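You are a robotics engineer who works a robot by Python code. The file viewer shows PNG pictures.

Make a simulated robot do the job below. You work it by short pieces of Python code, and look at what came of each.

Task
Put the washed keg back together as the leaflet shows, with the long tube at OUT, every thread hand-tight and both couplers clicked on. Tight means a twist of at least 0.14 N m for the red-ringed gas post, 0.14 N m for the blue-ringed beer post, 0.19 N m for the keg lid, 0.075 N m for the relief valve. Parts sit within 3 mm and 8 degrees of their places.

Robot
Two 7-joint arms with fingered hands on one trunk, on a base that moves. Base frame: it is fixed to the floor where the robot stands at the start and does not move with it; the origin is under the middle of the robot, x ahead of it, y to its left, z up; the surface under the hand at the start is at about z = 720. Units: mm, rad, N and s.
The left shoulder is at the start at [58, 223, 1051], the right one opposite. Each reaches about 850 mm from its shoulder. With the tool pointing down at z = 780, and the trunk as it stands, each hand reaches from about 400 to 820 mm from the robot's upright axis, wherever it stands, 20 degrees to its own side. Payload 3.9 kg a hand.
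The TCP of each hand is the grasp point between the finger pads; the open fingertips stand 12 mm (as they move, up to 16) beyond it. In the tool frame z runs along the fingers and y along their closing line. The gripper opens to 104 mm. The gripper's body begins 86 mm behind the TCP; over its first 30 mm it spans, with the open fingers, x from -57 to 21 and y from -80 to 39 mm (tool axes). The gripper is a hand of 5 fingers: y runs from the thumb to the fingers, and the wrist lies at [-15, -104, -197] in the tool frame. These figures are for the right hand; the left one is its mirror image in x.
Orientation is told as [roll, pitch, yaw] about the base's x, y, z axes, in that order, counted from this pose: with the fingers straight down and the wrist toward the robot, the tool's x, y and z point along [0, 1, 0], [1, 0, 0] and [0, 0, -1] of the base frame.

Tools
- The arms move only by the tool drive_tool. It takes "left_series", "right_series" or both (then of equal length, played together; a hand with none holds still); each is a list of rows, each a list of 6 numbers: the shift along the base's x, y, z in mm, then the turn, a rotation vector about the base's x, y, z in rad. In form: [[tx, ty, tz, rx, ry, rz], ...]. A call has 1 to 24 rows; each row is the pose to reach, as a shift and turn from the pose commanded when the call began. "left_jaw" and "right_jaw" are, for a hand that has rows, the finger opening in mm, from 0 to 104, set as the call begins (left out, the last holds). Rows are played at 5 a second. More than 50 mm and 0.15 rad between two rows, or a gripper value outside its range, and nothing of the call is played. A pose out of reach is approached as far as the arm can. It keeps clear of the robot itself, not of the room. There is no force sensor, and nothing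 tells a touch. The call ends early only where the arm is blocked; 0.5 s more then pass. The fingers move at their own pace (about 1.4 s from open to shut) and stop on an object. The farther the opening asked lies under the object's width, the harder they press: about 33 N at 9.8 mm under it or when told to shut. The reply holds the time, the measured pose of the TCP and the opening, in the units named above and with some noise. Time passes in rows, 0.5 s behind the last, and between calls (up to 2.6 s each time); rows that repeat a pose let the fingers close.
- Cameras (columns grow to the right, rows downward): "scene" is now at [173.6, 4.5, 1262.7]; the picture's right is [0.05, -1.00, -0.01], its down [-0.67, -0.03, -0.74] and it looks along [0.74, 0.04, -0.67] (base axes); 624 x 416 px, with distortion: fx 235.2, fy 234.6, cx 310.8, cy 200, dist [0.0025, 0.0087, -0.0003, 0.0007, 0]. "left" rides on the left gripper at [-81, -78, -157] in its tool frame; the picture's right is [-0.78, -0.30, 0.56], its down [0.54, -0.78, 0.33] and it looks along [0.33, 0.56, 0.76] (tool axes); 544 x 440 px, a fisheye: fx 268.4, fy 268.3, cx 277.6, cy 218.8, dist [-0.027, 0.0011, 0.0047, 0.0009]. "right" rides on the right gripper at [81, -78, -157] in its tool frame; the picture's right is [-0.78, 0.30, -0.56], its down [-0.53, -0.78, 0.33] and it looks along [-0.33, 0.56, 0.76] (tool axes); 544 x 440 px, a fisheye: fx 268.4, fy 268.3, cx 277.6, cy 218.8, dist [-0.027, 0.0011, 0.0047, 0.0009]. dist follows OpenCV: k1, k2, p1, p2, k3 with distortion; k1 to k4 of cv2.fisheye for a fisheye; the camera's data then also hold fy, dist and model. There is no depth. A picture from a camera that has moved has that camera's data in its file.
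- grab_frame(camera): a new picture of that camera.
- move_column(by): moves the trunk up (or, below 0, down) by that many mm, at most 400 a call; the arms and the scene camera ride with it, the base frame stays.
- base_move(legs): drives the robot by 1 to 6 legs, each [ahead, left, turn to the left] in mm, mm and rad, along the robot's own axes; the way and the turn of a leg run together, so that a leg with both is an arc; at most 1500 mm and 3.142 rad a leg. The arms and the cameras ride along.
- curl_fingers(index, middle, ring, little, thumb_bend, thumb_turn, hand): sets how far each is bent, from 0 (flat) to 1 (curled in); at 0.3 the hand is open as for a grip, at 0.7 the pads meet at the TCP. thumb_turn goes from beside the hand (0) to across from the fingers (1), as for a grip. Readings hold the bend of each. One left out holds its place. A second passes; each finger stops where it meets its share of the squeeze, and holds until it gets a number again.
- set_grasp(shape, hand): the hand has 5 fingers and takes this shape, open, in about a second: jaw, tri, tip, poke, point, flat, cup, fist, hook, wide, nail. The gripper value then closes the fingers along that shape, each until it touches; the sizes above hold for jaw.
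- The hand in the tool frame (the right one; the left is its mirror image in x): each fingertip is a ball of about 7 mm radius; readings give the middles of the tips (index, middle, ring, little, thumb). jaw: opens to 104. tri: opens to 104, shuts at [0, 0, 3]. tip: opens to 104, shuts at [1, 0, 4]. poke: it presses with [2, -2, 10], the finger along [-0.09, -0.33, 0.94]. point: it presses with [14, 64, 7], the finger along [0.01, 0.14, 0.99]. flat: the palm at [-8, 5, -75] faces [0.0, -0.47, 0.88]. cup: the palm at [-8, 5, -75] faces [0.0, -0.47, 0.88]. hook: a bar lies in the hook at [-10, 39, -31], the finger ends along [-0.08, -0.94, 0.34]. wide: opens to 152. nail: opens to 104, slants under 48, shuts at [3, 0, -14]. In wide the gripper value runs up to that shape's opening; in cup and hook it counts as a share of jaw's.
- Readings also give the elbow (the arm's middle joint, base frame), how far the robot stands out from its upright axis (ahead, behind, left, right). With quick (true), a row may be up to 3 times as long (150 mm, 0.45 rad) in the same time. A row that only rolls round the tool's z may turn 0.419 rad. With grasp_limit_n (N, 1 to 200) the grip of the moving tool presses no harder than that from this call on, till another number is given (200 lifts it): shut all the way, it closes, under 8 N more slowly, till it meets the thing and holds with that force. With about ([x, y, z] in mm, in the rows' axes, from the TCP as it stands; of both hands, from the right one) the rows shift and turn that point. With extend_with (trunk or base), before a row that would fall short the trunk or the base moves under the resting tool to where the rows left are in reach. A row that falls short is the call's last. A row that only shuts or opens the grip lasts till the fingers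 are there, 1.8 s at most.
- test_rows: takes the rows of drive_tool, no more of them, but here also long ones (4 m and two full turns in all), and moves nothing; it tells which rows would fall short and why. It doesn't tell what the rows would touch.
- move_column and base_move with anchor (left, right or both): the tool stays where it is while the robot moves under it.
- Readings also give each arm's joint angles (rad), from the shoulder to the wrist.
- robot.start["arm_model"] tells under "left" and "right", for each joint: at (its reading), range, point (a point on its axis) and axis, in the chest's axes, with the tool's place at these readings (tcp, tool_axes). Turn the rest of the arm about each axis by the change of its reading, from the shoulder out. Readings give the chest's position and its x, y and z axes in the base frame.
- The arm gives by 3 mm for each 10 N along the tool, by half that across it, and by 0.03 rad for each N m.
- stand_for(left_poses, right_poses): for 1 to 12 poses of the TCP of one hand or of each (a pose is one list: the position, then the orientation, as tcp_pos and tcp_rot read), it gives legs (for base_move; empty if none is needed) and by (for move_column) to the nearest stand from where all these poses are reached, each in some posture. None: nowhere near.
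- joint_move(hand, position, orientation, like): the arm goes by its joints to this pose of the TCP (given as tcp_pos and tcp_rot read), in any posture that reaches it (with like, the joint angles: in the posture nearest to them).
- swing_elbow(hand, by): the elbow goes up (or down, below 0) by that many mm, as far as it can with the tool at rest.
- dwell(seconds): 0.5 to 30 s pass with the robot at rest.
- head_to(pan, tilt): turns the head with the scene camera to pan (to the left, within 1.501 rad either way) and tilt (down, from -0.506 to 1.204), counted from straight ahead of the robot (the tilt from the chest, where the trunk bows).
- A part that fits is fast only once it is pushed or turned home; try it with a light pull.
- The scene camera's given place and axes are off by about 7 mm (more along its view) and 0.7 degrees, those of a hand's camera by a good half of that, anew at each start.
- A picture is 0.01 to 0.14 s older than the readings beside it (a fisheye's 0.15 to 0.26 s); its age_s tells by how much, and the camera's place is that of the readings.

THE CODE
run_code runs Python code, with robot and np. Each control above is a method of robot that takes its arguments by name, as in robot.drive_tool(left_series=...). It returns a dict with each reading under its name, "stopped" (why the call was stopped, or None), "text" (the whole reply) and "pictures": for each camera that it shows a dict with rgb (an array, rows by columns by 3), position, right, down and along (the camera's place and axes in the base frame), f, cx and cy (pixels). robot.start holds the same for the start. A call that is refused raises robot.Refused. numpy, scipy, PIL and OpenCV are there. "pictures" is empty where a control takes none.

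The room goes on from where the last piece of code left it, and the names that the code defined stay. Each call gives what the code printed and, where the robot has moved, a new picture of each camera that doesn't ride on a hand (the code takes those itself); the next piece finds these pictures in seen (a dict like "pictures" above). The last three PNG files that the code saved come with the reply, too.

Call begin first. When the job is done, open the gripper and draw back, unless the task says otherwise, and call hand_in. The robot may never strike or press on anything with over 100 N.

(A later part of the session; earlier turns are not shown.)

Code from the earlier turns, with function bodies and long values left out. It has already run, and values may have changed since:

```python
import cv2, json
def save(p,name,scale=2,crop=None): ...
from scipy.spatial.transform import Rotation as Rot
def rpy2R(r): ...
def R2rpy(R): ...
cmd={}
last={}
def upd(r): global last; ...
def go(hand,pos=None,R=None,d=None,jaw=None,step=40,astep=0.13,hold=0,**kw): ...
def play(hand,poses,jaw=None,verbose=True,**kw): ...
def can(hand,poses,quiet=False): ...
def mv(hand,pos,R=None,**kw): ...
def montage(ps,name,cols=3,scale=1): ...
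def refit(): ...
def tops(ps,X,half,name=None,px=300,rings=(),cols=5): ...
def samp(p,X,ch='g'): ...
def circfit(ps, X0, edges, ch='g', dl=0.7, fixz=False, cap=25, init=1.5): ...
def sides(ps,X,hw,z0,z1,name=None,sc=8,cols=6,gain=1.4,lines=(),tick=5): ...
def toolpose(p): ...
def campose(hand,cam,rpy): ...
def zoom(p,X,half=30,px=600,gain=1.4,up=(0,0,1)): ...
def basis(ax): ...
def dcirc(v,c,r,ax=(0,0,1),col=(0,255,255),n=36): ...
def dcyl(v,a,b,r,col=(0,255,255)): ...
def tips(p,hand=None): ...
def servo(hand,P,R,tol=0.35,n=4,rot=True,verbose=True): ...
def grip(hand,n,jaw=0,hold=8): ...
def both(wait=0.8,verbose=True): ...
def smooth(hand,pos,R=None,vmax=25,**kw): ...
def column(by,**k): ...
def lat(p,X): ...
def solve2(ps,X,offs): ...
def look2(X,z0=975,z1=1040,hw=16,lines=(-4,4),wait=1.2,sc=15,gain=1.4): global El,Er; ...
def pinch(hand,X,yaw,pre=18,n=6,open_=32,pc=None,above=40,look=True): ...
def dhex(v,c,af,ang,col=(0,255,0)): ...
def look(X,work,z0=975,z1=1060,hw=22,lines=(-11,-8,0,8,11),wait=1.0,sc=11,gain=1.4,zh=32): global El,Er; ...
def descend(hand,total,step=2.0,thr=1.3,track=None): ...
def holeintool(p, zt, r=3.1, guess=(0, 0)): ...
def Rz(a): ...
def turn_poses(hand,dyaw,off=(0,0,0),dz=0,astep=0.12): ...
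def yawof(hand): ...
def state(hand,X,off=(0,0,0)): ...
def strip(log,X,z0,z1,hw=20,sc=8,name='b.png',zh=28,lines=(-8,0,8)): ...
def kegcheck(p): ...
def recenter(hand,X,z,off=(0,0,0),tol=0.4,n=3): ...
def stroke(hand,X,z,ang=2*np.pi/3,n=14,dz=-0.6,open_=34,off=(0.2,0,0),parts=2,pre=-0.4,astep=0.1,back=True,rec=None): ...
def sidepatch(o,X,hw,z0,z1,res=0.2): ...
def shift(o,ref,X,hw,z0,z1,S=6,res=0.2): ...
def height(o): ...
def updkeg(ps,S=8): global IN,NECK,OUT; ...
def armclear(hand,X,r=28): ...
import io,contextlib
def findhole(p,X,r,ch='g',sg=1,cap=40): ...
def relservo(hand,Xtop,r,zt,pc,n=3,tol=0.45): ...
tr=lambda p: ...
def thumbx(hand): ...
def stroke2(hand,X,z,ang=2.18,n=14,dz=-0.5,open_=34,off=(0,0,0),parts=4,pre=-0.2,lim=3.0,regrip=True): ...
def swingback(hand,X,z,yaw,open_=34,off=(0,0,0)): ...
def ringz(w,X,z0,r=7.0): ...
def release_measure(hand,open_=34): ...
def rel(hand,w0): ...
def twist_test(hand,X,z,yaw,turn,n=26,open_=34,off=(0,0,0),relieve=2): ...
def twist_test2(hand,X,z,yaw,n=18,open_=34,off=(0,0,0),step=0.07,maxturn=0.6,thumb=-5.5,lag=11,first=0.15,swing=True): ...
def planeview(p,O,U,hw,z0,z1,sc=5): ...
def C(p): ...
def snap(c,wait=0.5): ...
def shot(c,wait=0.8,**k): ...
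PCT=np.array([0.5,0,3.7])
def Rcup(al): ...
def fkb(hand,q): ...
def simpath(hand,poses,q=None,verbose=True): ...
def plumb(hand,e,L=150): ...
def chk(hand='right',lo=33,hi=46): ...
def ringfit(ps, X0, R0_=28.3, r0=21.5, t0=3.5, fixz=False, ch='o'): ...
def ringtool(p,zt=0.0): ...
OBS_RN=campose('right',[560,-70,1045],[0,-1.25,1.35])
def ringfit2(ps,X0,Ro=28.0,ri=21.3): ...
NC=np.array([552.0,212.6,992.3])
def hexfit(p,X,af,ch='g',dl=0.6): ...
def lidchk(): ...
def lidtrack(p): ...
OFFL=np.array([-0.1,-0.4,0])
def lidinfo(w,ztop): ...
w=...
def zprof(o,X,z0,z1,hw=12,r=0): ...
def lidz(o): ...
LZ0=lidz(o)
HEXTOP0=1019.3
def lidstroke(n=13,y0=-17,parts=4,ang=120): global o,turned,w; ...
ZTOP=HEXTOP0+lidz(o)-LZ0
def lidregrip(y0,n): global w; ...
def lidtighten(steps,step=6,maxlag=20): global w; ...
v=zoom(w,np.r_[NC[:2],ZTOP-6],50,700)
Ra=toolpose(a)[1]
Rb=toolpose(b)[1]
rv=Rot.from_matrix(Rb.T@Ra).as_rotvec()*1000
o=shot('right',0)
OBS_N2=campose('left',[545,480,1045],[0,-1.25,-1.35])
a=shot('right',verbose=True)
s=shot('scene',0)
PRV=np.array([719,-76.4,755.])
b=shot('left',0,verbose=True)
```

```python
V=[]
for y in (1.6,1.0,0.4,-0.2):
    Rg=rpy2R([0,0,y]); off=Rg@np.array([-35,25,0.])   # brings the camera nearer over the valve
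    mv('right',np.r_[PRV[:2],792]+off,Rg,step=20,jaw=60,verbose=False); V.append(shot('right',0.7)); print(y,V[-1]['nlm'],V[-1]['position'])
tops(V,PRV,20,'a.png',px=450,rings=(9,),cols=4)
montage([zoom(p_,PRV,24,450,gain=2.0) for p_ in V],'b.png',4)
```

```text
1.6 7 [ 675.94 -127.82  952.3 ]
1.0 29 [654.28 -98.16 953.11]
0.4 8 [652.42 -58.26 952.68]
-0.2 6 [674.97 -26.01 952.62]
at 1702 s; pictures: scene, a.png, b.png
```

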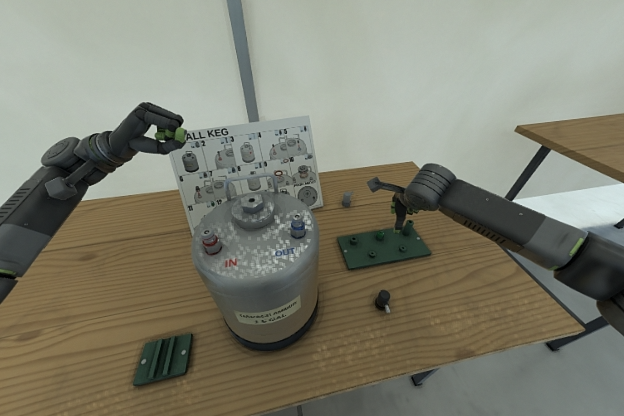

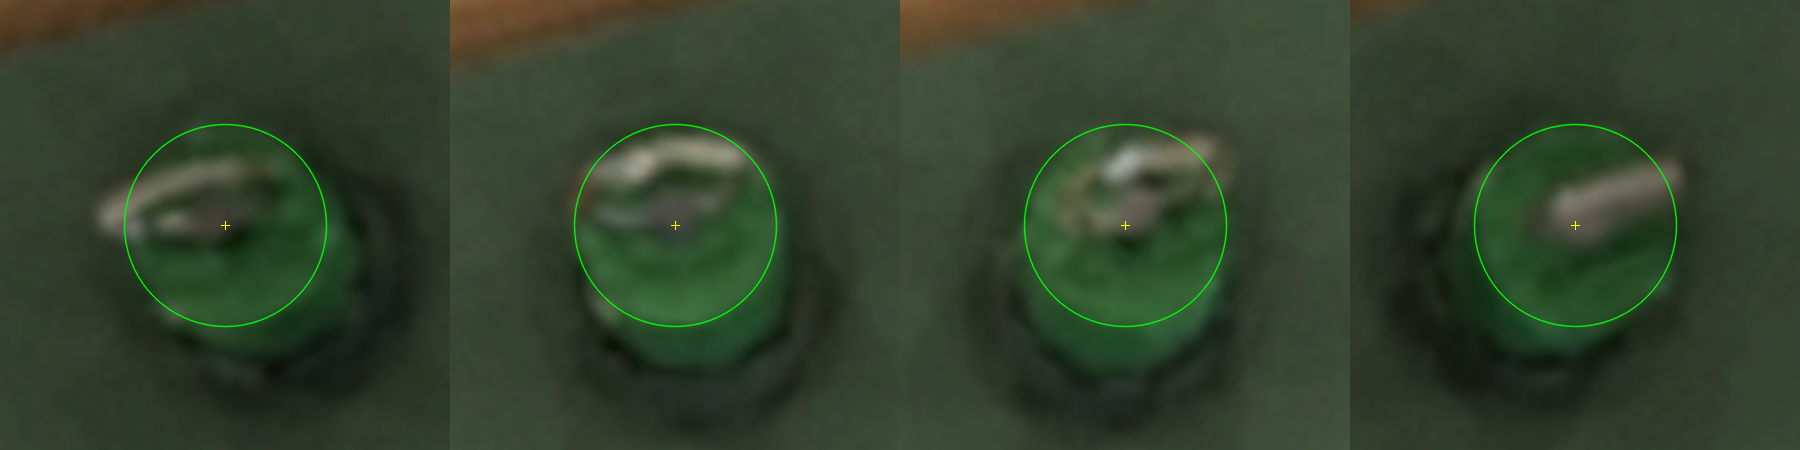

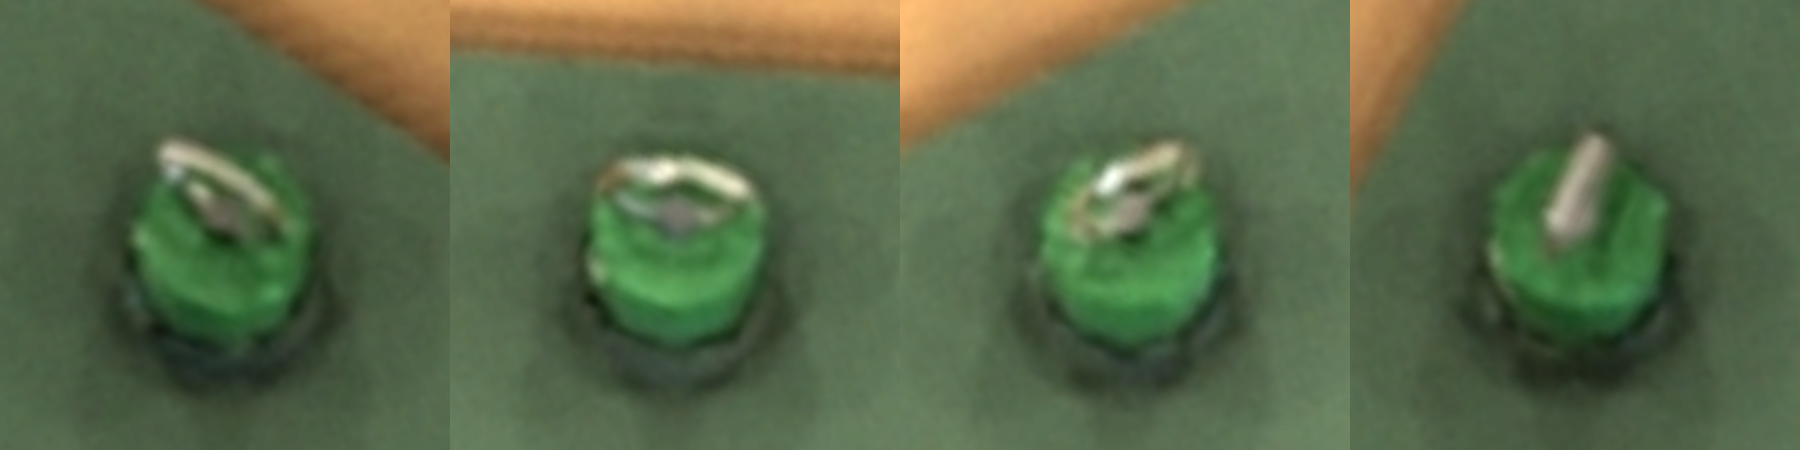

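```python
def greenfit(ps,X0):
    for p in ps:
        if '_cG' not in p:
            from scipy.ndimage import spline_filter
            im=p['rgb'].astype(float); p['_cG']=spline_filter(cv2.GaussianBlur(6*(im[...,1]-0.5*im[...,0]-0.5*im[...,2]),(0,0),0.5),3)
Rg=rpy2R([0,0,0.34]); PRV=np.array([719.0,-76.5,755.]); Pg=np.r_[PRV[:2],749]-Rg@PCT
mv('right',Pg+[0,0,40],Rg,step=15,jaw=40,verbose=False)
a=servo('right',Pg+[0,0,40],Rg,tol=0.5,n=2,rot=False)
go('right',d=[0,0,-40],step=7,verbose=False)
a=servo('right',Pg,Rg,tol=0.4,n=3,rot=False)
go('right',jaw=22,hold=3,verbose=False)
a=shot('right'); s=shot('scene',0); print(a['nlm'],tips(a)[[0,1,4]]-PRV)
v=zoom(a,PRV,30,700,gain=2); dcirc(v,PRV,9); dcirc(v,PRV-[0,0,14],9,col=(255,255,0))
montage([v,zoom(s,PRV,30,700,gain=2)],'a.png',2)
```

```text
servo 0 nlm 9 e [ 2.52  0.98 -0.69] er [-2.85  3.12 -2.34]
servo 1 nlm 9 e [-0.31  0.29  0.  ] er [-1.39  1.17 -1.96]
servo 0 nlm 7 e [ 0.47 -1.12  0.39] er [-0.75  3.06 -1.97]
servo 1 nlm 7 e [-0.59  0.42  0.4 ] er [-1.33  2.98 -1.6 ]
servo 2 nlm 7 e [-0.48 -0.04 -0.24] er [-1.39  4.08 -1.63]
servo 3 nlm 7 e [-0.44 -0.04 -0.08] er [-1.65  4.04 -1.69]
7 [[ 13.16  13.56  -6.37]
 [ 19.7   -2.16  -6.57]
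 [-18.14  -6.48  -5.29]]
at 1713 s; pictures: scene, a.png
```

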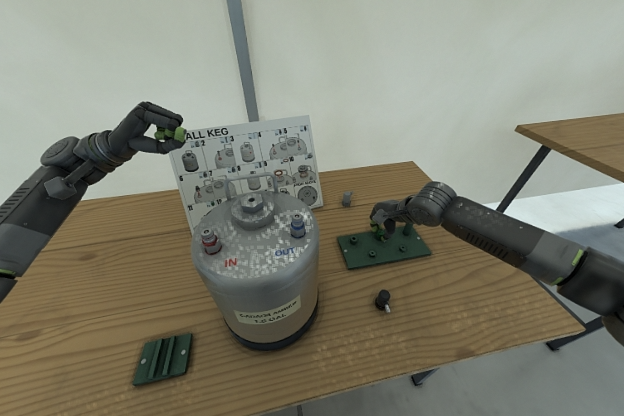

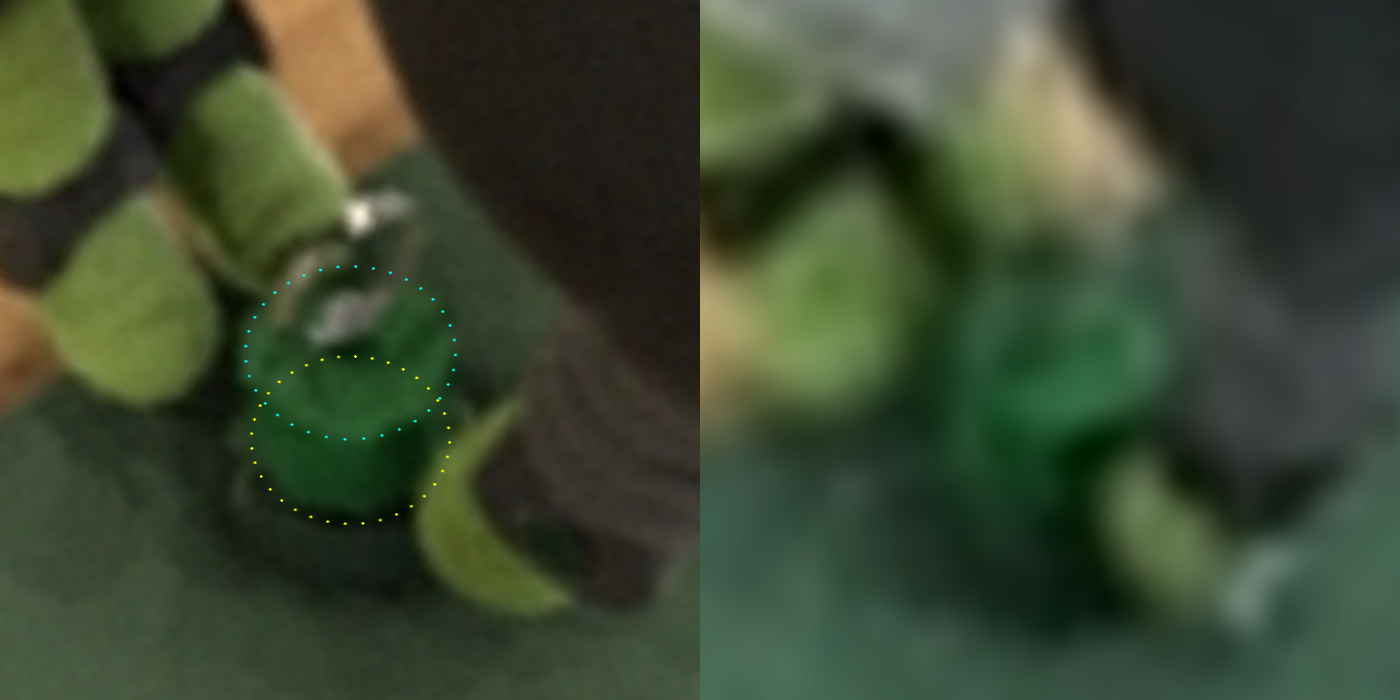

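```python
go('right',d=cmd['right'][1]@[0,-0.5,0],verbose=False)
grip('right',10,hold=5)
a=shot('right',0.5)
go('right',d=[0,0,24],step=4)
b=shot('right',0.5); s=shot('scene',0); print(last['right_fingertips'])
montage([zoom(a,PRV,30,600,gain=2),zoom(b,PRV+[0,0,24],30,600,gain=2),zoom(s,PRV+[0,0,15],30,600,gain=2)],'a.png',3)
```

```text
gap 11.9 [[10.0, 13.2, 4.1], [-8.4, 11.5, 4.2], [-24.5, -5.6, -63.7], [-36.1, -6.5, -70.4], [0.3, -12.4, 3.0]] [0.66, 0.66, 1.0, 1.0, 0.65, 1.0]
right t=1717.8 pos [719.3 -77.1 774.9] rpy [-0.001, -0.001, 0.34] err [-1.31 -0.21 -1.66] rerr [-0.001, -0.001, -0.0] gap 11.9 q [ 1.41  0.7  -1.35  1.52  1.01 -1.    0.55]
[[10.0, 13.2, 4.1], [-8.4, 11.5, 4.2], [-25.5, -4.4, -65.1], [-37.3, -5.2, -71.5], [0.3, -12.4, 3.0]]
at 1718 s; pictures: scene, a.png
```

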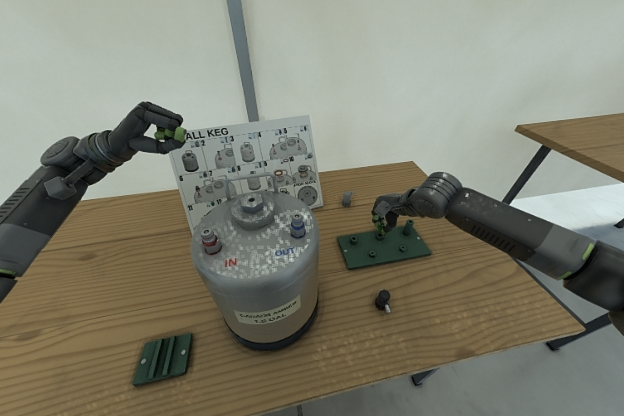

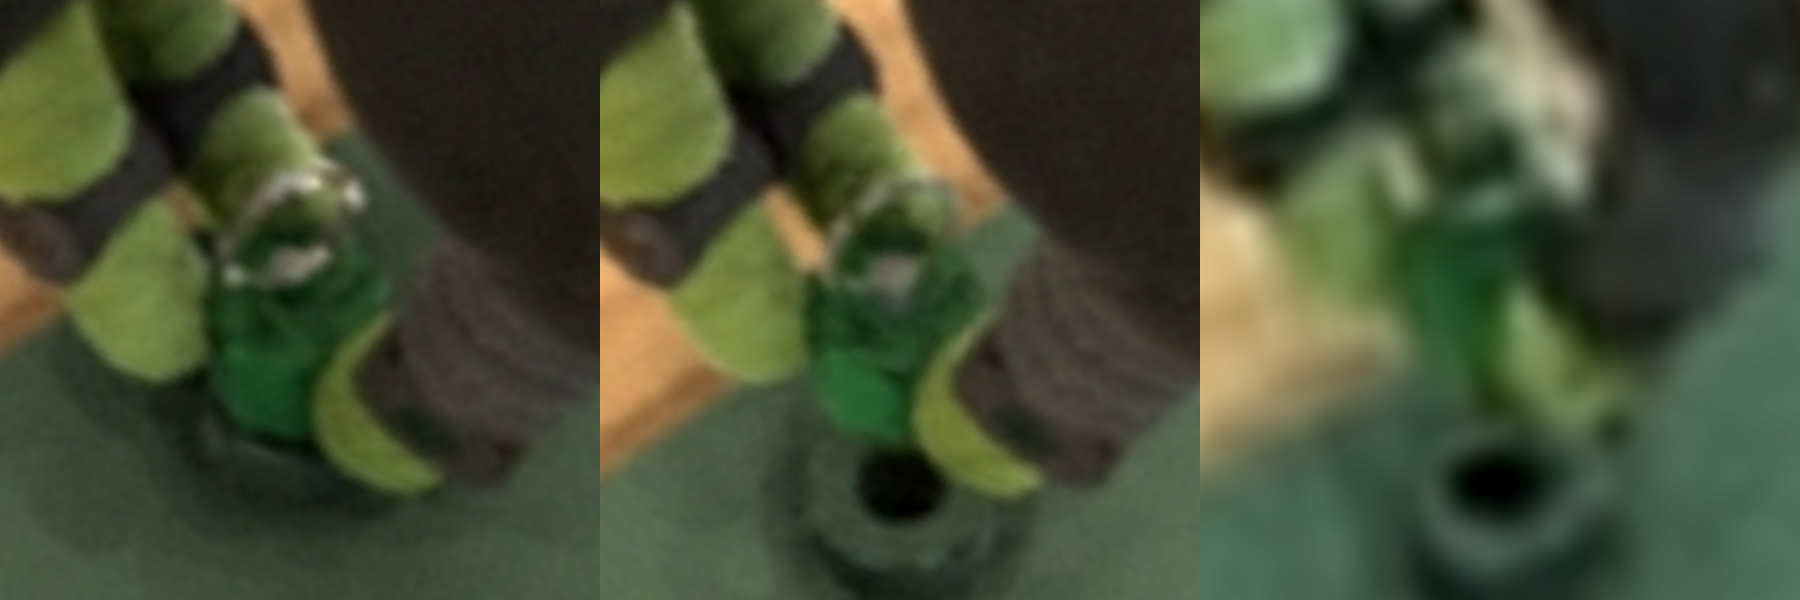

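```python
smooth('right',[700,-70,860],vmax=20); chk('right',9,16)
smooth('right',[620,-20,1075],[0,0,1.2],vmax=25); chk('right',9,16)
for y in (2.6,2.4,2.2,2.0,1.6,0.6,0.2,0.0,-0.2):
    print(y,can('right',[([552,212,1060],[0,0,1.2]),([552,212,1022],[0,0,y])],quiet=True),end='; ')
smooth('right',[552,212,1072],[0,0,1.5],vmax=22); chk('right',9,16)
smooth('right',[552,212,1048],[0,0,2.0],vmax=10); chk('right',9,16)
El,Er=both(0.6); s=shot('scene',0); HOLE=circfit([Er,s],[551.6,212.3,1012.5],[(5,1)],init=0.5); print(toolpose(Er)[0])
sides([El,Er,s],HOLE,25,1000,1075,'b.png',sc=11,cols=3,lines=(-9,-5,0,5,9),tick=5,gain=1.7)
```

```text
right t=1720.4 pos [697.  -70.6 860.1] rpy [-0.0, -0.002, 0.342] err [-3.  -0.6  0.1] rerr [0.001, -0.002, 0.002] gap 11.9 q [ 1.54  0.74 -1.31  1.65  1.1  -1.17  0.59]
   11.9 [[10.0, 13.2, 4.1], [-8.4, 11.5, 4.2], [0.3, -12.4, 3.0]]
right t=1724.3 pos [ 619.2  -20.4 1075.9] rpy [-0.001, 0.002, 1.194] err [-0.8 -0.4  0.9] rerr [-0.002, -0.0, -0.006] gap 13.4 q [ 1.87  0.61 -1.06  1.46  1.81 -1.54 -0.24]
   13.4 [[8.2, 12.1, 4.1], [-8.2, 11.0, 3.1], [0.2, -14.2, 2.0]]
2.6 True; 2.4 True; 2.2 True; 2.0 True; 1.6 True; 0.6 True; 0.2 True; 0.0 True; -0.2 True; right t=1728.9 pos [ 550.6  211.9 1072. ] rpy [0.003, -0.004, 1.504] err [-1.4 -0.1  0. ] rerr [0.004, 0.003, 0.004] gap 11.7 q [ 1.92  0.09 -1.12  1.33  1.78 -1.42 -0.18]
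   11.7 [[8.2, 12.1, 4.1], [-8.8, 12.3, 3.9], [-1.5, -14.1, 3.2]]
right t=1731.3 pos [ 551.4  211.  1048.4] rpy [-0.001, 0.001, 2.001] err [-0.6 -1.   0.4] rerr [-0.0, -0.001, 0.001] gap 12.6 q [ 1.84 -0.02 -1.07  1.1   1.92 -1.61 -0.76]
   12.6 [[8.8, 12.7, 4.2], [-8.8, 12.3, 3.9], [0.0, -12.6, 2.7]]
loc left 22 [-0.76 -0.35  1.66] [-1.73  1.29 -1.6 ] med px 0.096
loc right 25 [-2.22  0.55 -0.98] [ 3.89 -0.39  2.91] med px 0.12
circ [ 551.96  212.16 1011.91    4.92] score 0.817
[ 551.62  211.34 1048.63]
at 1732 s; pictures: scene, b.png
```

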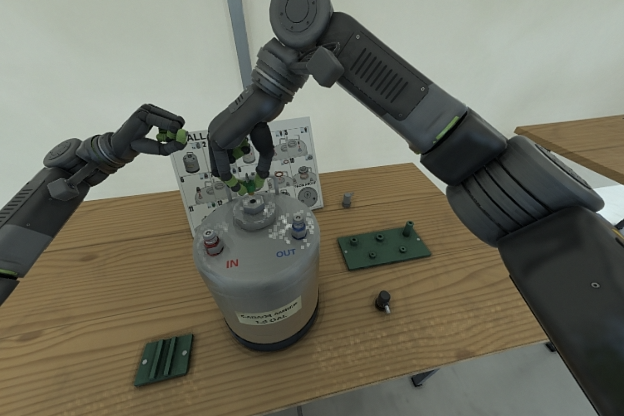

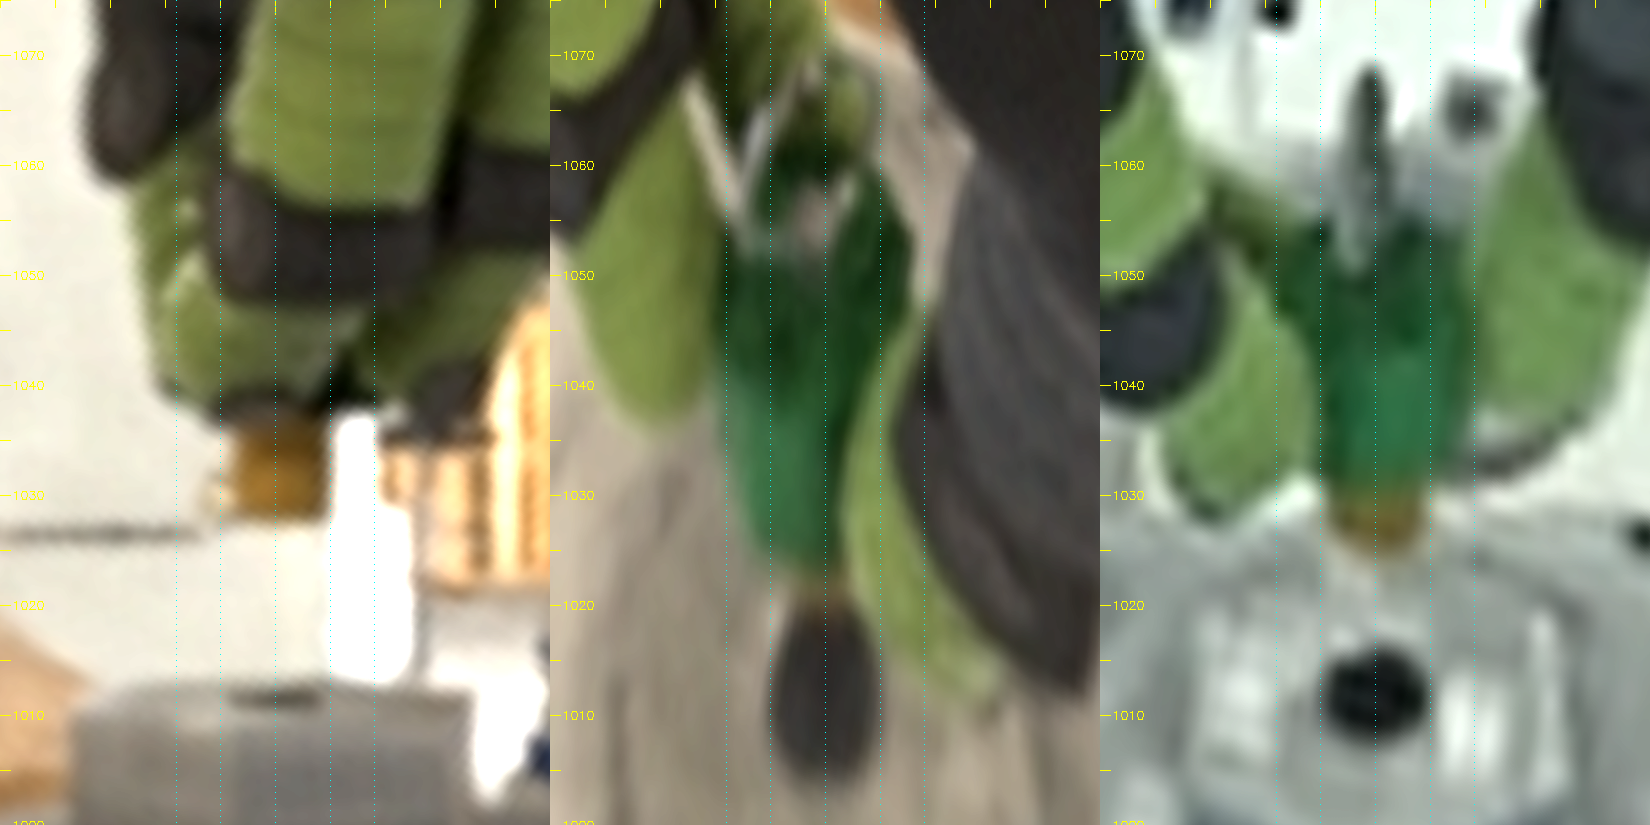

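```python
go('right',d=[0.3,0,-14],step=4,verbose=False)
El,Er=both(0.7,False); s=shot('scene',0); print(toolpose(Er)[0])
sides([El,Er,s],HOLE,20,1000,1060,'b.png',sc=14,cols=3,lines=(-9,-5,0,5,9),tick=5,gain=1.7)
```

```text
[ 551.28  211.15 1034.52]
at 1734 s; pictures: scene, b.png
```

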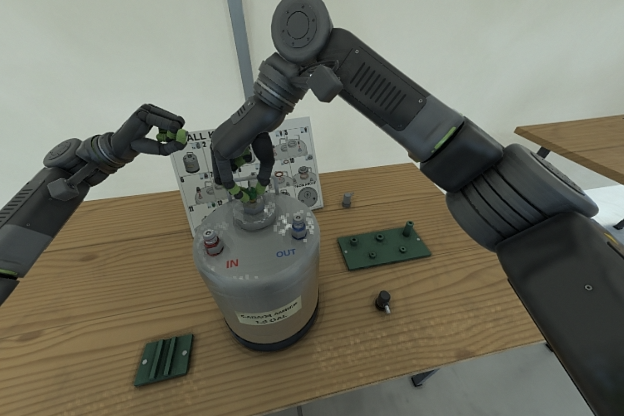

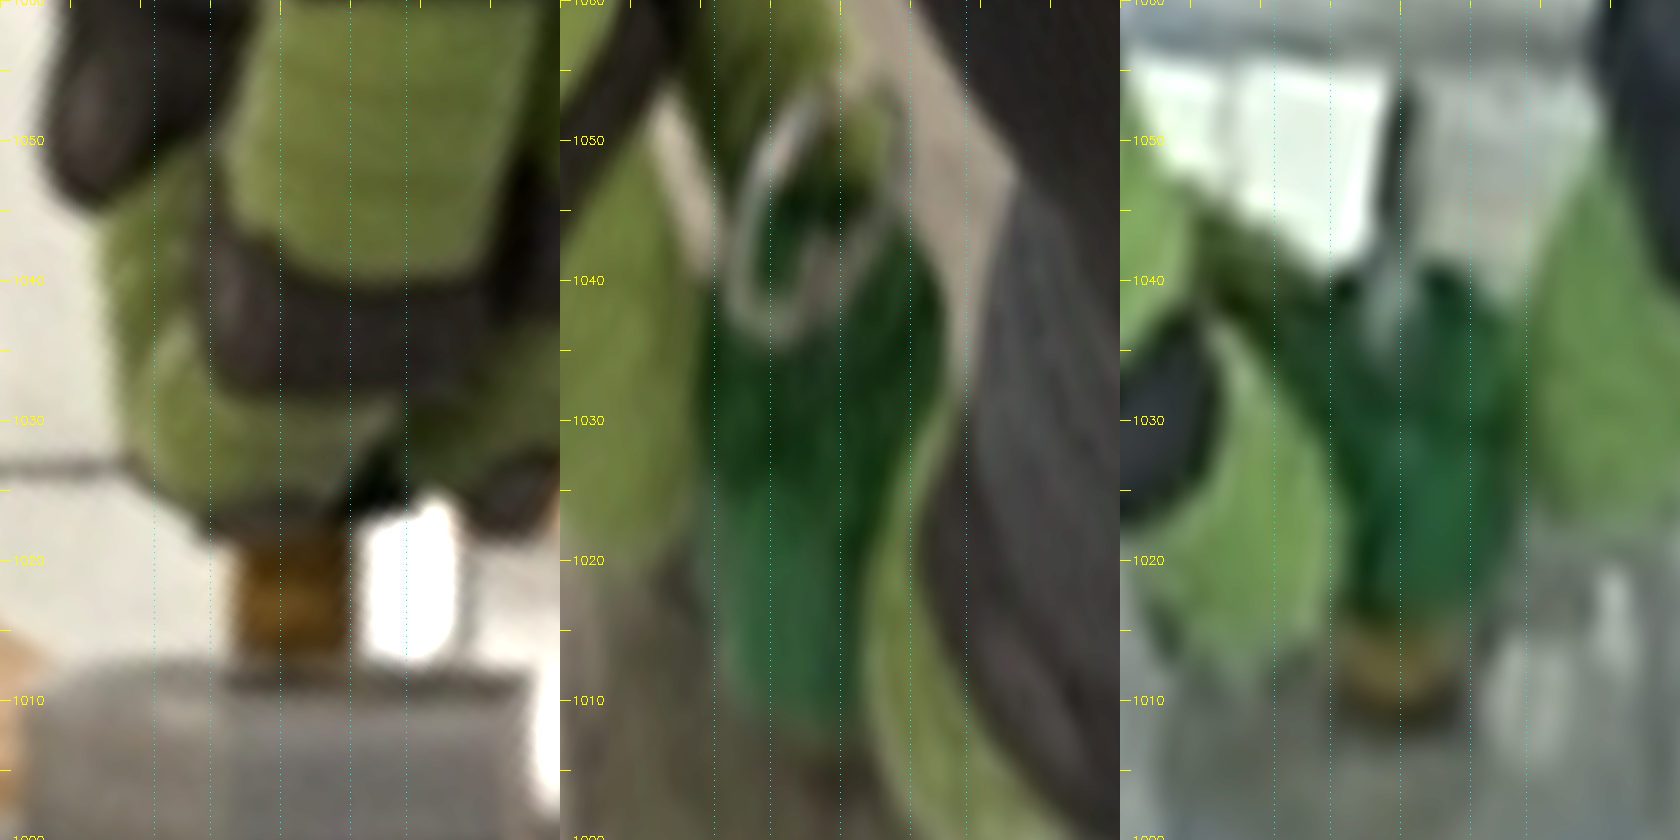

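```python
go('right',d=[0.8,0.25,0],verbose=False)
El=shot('left',0.6); ims=sides([El],HOLE,20,1000,1050,sc=11,lines=(-9,-5,0,5,9),tick=5,gain=1.7)
def trk(p):
    global ims
    El=shot('left',0); ims+=sides([El],HOLE,20,1000,1050,sc=11,lines=(-9,-5,0,5,9),tick=5,gain=1.7); return str([last['right_fingertips'][i][2] for i in (0,1,4)])
p=descend('right',9,1.3,thr=1.0,track=trk)
montage(ims,'b.png',4)
```

```text
down 1.3 tool [ 551.81  211.39 1032.91] lag [-0.77  0.09 -0.18] read 0.4 [4.3, 3.9, 1.9]
down 2.6 tool [ 552.18  211.4  1031.94] lag [-0.4   0.1   0.15] read 0.1 [4.3, 3.9, 1.9]
down 3.9 tool [ 552.33  211.57 1030.5 ] lag [-0.24  0.27  0.  ] read -0.2 [4.3, 3.9, 1.9]
down 5.2 tool [ 551.65  211.52 1029.39] lag [-0.93  0.22  0.2 ] read 1.4 [4.3, 3.9, 3.4]
down 6.5 tool [ 551.94  211.64 1028.31] lag [-0.64  0.33  0.42] read 1.0 [4.3, 3.9, 3.4]
down 7.8 tool [ 552.06  211.48 1026.89] lag [-0.52  0.18  0.3 ] read 0.5 [4.3, 3.9, 3.4]
down 9.0 tool [ 552.02  211.45 1026.42] lag [-0.55  0.15  1.03] read 1.2 [4.3, 3.9, 3.4]
contact
at 1743 s; pictures: scene, b.png
```

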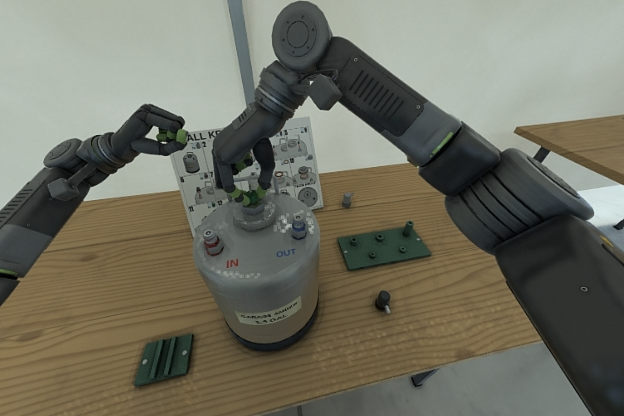

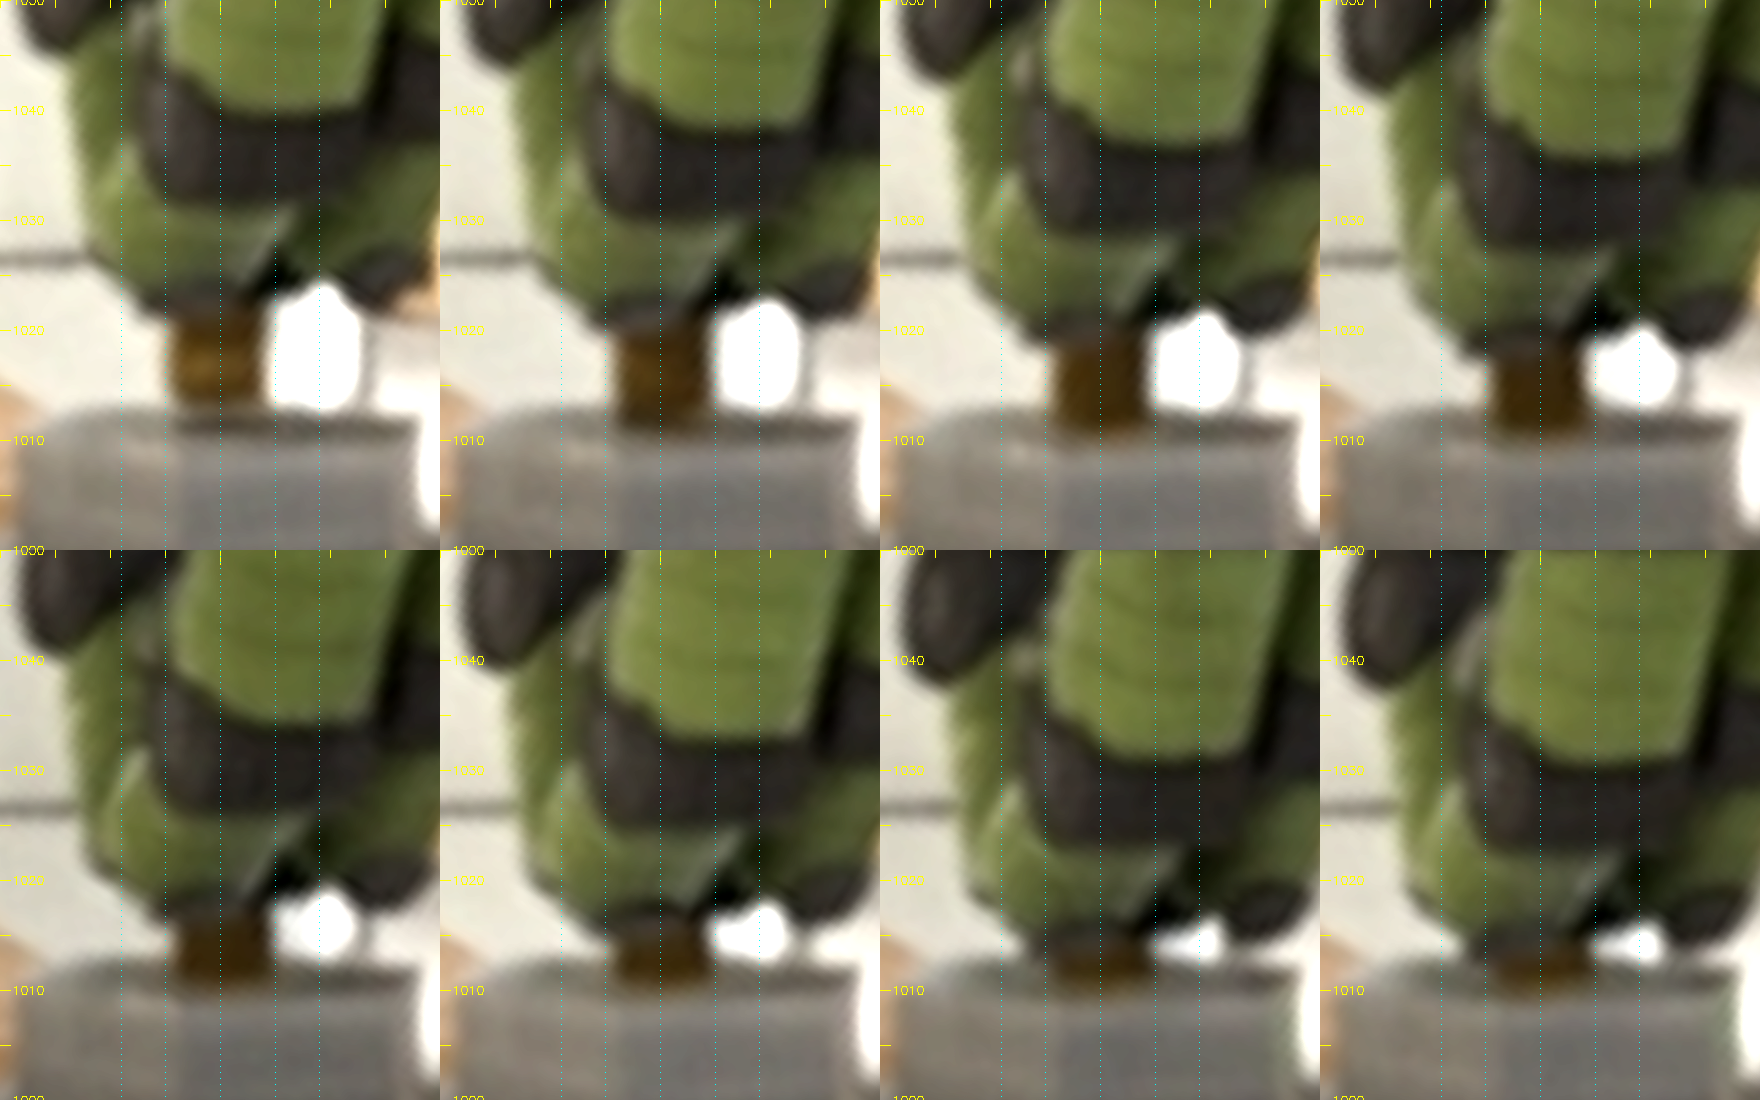

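```python
OFFV=np.array([-0.1,0.6,0]); ims=[]
def vinfo():
    global w,o
    o,w=both(0.5,False); P,R=toolpose(w); Pc,Rc=cmd['right']
    print(f'  yaw {np.degrees(yawof("right")):.0f} tool z {P[2]:.1f} off',np.round((P+R@OFFV-HOLE)[:2],1),'lag',np.round(P-Pc,1),'rot',np.round(Rot.from_matrix(R@Rc.T).as_rotvec()*1000),'nlm',w['nlm'],'gap',last['right_finger_gap'],[last['right_fingertips'][i][:2] for i in (0,1,4)])
go('right',d=[0,0,-0.4],verbose=False); vinfo()
for k in range(4):
    play('right',turn_poses('right',-np.radians(30),OFFV,dz=-0.1,astep=0.1),verbose=False); vinfo(); ims+=sides([o],HOLE,20,1000,1050,sc=11,lines=(-9,0,9),tick=5,gain=1.7)
go('right',jaw=30,hold=3,verbose=False); vinfo(); ims+=sides([o,w,shot('scene',0)],HOLE,20,1000,1050,sc=11,lines=(-9,0,9),tick=5,gain=1.7)
montage(ims,'b.png',4)
```

```text
yaw 115 tool z 1026.2 off [ 0.2 -0.1] lag [-0.8 -0.8  1.6] rot [ 2. -1. -0.] nlm 21 gap 13.4 [[8.5, 12.5], [-8.8, 12.3], [0.1, -14.3]]
  yaw 85 tool z 1026.0 off [-0.2 -0.3] lag [-1.2 -1.   1.5] rot [ 7.  3. -0.] nlm 18 gap 11.9 [[8.0, 12.6], [-8.8, 12.3], [0.4, -14.1]]
  yaw 55 tool z 1025.4 off [ 0.  -0.3] lag [-1. -1.  1.] rot [ 3.  3. -2.] nlm 16 gap 14.0 [[8.0, 12.1], [-8.8, 12.3], [-0.3, -14.2]]
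  yaw 25 tool z 1025.4 off [-0.3 -0.9] lag [-1.3 -1.6  1.1] rot [ 0. -1. -3.] nlm 35 gap 12.0 [[8.5, 12.7], [-8.8, 12.3], [-0.2, -12.7]]
  yaw -5 tool z 1025.6 off [-0.6 -0.3] lag [-1.6 -1.   1.4] rot [-1.  3. -5.] nlm 45 gap 11.2 [[8.5, 12.7], [-8.8, 12.3], [-0.5, -13.5]]
  yaw -5 tool z 1025.2 off [-0.5 -0.3] lag [-1.4 -1.   1. ] rot [-1.  3. -5.] nlm 45 gap 29.2 [[9.0, 20.3], [-8.7, 21.5], [-1.3, -23.0]]
at 1755 s; pictures: scene, b.png
```

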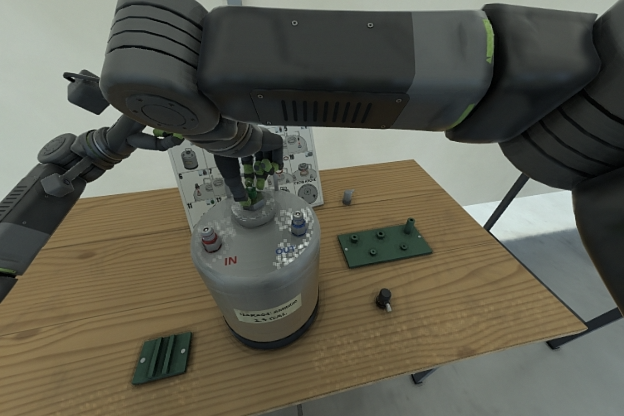

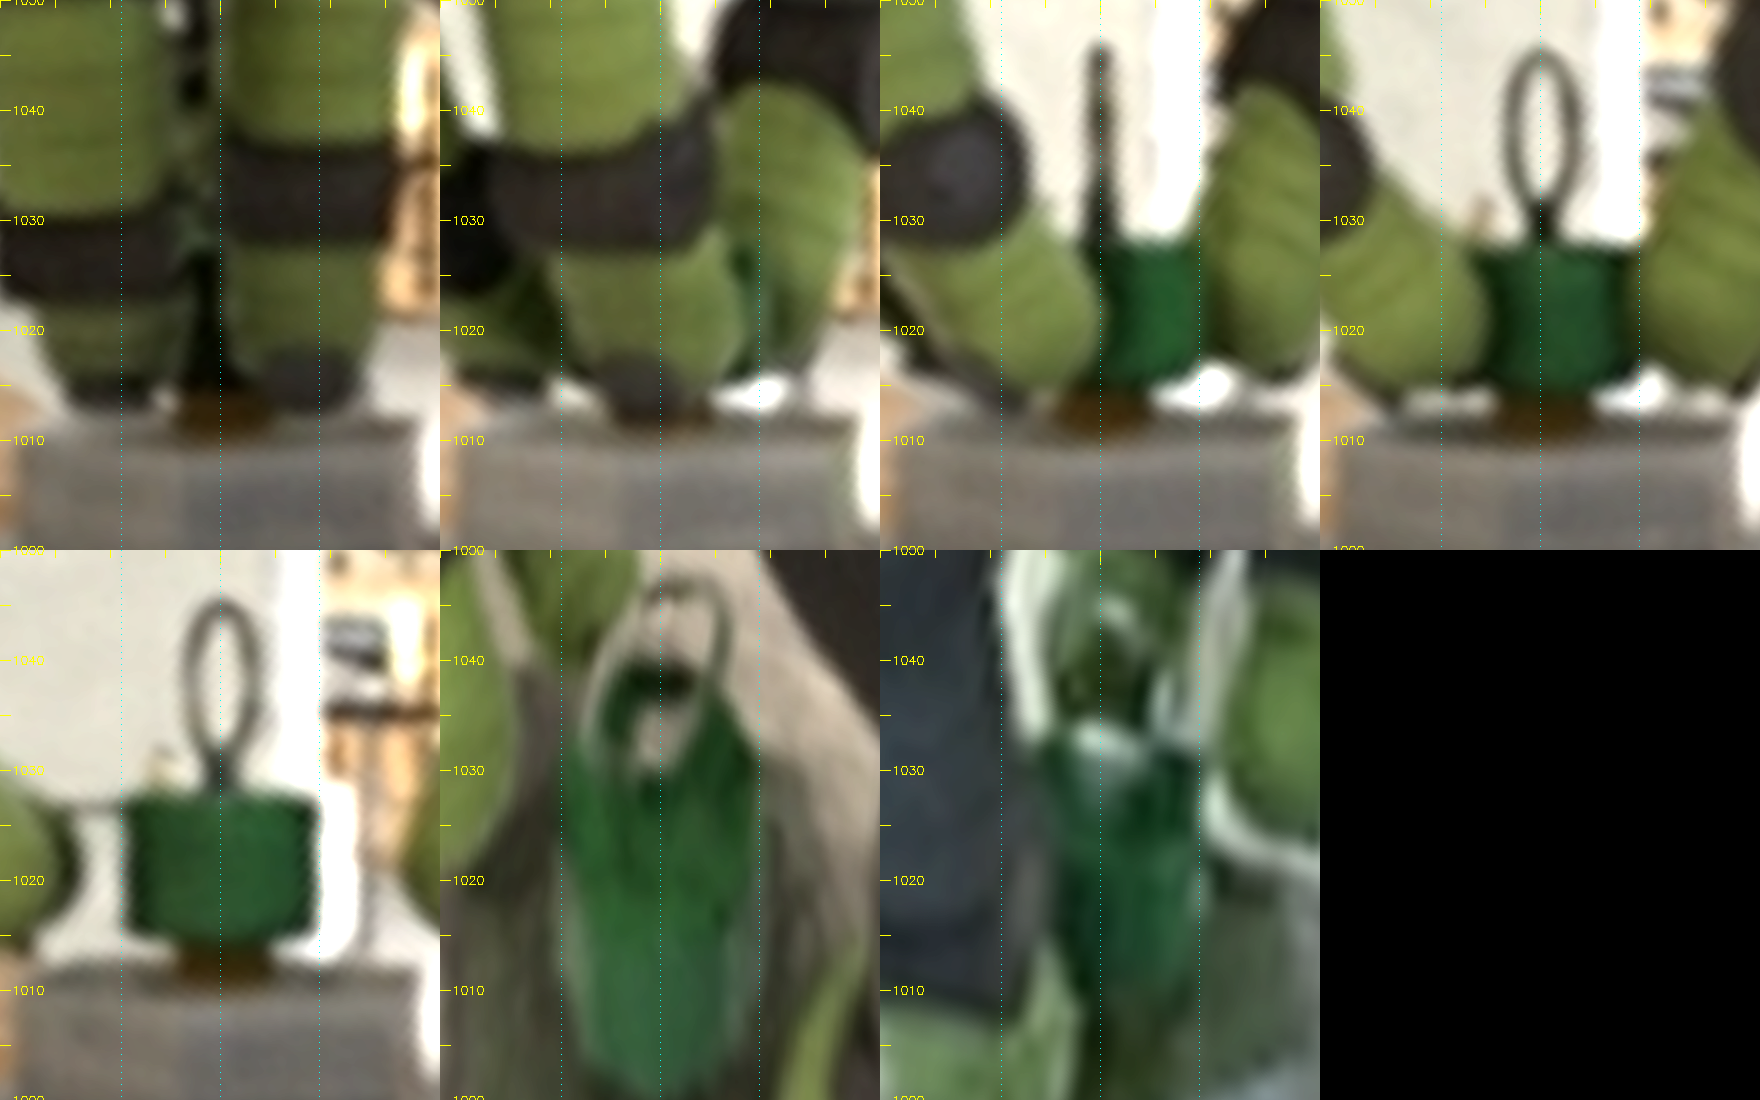

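```python
def vtop(o):
    d=HOLE-o['position']; d[2]=0; d/=np.linalg.norm(d); U=np.array([d[1],-d[0],0]); zs=np.arange(1036,1050,0.1)
    g=np.mean([samp(o,np.r_[HOLE[:2],0]+a*U+np.outer(zs,[0,0,1]),'g') for a in (-0.7,0,0.7)],0); dg=np.gradient(g); dg[zs<1039]=0
    i=np.where(g<0.5*(g.min()+g[-8:].mean()))[0]; return round(zs[i.max()],1) if len(i) else None
def vangle(o,w,top,guess=None,span=90):
    zc=top-1.0-6.9; th=np.radians(np.r_[-50:231:8]); best=[]
    phs=np.arange(0,180,2.0) if guess is None else guess+np.arange(-span,span+1,2.0)
    for ph in phs:
        u=np.array([np.cos(np.radians(ph)),np.sin(np.radians(ph)),0]); X=np.r_[HOLE[:2],zc]+6.9*(np.outer(np.cos(th),u)+np.outer(np.sin(th),[0,0,1]))
        sc=0
        for p_,wt in ((o,1.0),(w,1.0)):
            d=X.mean(0)-p_['position']; d/=np.linalg.norm(d); T=np.outer(-np.sin(th),u)+np.outer(np.cos(th),[0,0,1]); N=np.cross(T,d); N/=np.linalg.norm(N,axis=1)[:,None]+1e-6
            c=samp(p_,X); l=samp(p_,X+1.7*N); r=samp(p_,X-1.7*N)
            if p_ is o: sc+=np.tanh(np.maximum(np.minimum(l,r)-c,0)/40).mean()
            else: sc+=np.tanh(np.maximum(np.maximum(np.minimum(l,r)-c,c-np.maximum(l,r)),0)/15).mean()
        best.append(sc)
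    return phs[int(np.argmax(best))]%180,round(max(best),2)
top=vtop(o); print(top,vangle(o,w,top),'hand+90',(np.degrees(yawof('right'))+90)%180)
vturn=120; VIM=[]
def vstroke(n=10,y0=115,ang=120,parts=4):
    global vturn,w,o
    play('right',turn_poses('right',np.radians(y0)-yawof('right'),OFFV,dz=0.5,astep=0.14),verbose=False)
    with contextlib.redirect_stdout(io.StringIO()): recenter('right',HOLE,1025.2,OFFV)
    go('right',jaw=0,hold=4,grasp_limit_n=n,verbose=False); go('right',d=[0,0,-0.3],verbose=False); x0=thumbx('right'); st=False; xs=[]
    for k in range(parts):
        play('right',turn_poses('right',-np.radians(ang/parts),OFFV,dz=-0.3/parts,astep=0.1),verbose=False); vturn+=ang/parts
        xs.append(round(thumbx('right')-x0,1))
        if xs[-1]<-3.2: st=True; break
    vinfo()
    if st: print('STALL',xs); return True
    go('right',jaw=30,hold=3,verbose=False); o,w=both(0.5,False); top=vtop(o); print('turned',vturn,xs,'top',top,'ring',vangle(o,w,top))
    VIM.append(sides([o],HOLE,20,1000,1050,sc=11,lines=(-9,0,9),tick=5,gain=1.7)[0]); return False
for i in range(4):
    if vstroke(): break
montage(VIM,'b.png',4)
```

```text
1045.6 (np.float64(66.0), np.float64(1.42)) hand+90 84.59155902616466
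  yaw -5 tool z 1025.2 off [-0.3 -0.1] lag [-1.3 -0.8  1.1] rot [ 1.  0. -0.] nlm 46 gap 10.5 [[9.3, 11.1], [-8.7, 11.9], [-0.7, -14.4]]
turned 240.0 [1.1, 0.8, -0.1, -0.5] top 1045.6 ring (np.float64(142.0), np.float64(1.0))
  yaw -5 tool z 1025.7 off [-0.3 -0. ] lag [-1.1 -0.7  1.3] rot [ 1.  3. -3.] nlm 45 gap 10.5 [[9.1, 11.1], [-8.8, 11.9], [0.1, -13.4]]
turned 360.0 [0.0, 1.5, 0.6, 0.6] top 1045.3 ring (np.float64(28.0), np.float64(1.15))
  yaw -5 tool z 1024.6 off [-0.2  0.1] lag [-1.1 -0.6  0.1] rot [ 0.  5. -4.] nlm 45 gap 9.5 [[9.5, 12.6], [-8.8, 11.7], [0.0, -14.5]]
turned 480.0 [0.0, 0.0, 0.5, 0.5] top 1044.0 ring (np.float64(90.0), np.float64(0.79))
  yaw -5 tool z 1025.7 off [-1.4  0.1] lag [-1.8 -0.1  0.5] rot [ 2.  2. -5.] nlm 46 gap 7.8 [[9.0, 10.2], [-8.8, 13.2], [0.6, -12.7]]
turned 600.0 [-2.4, -0.6, 0.6, 0.6] top 1044.8 ring (np.float64(148.0), np.float64(0.95))
at 1826 s; pictures: scene, b.png
```

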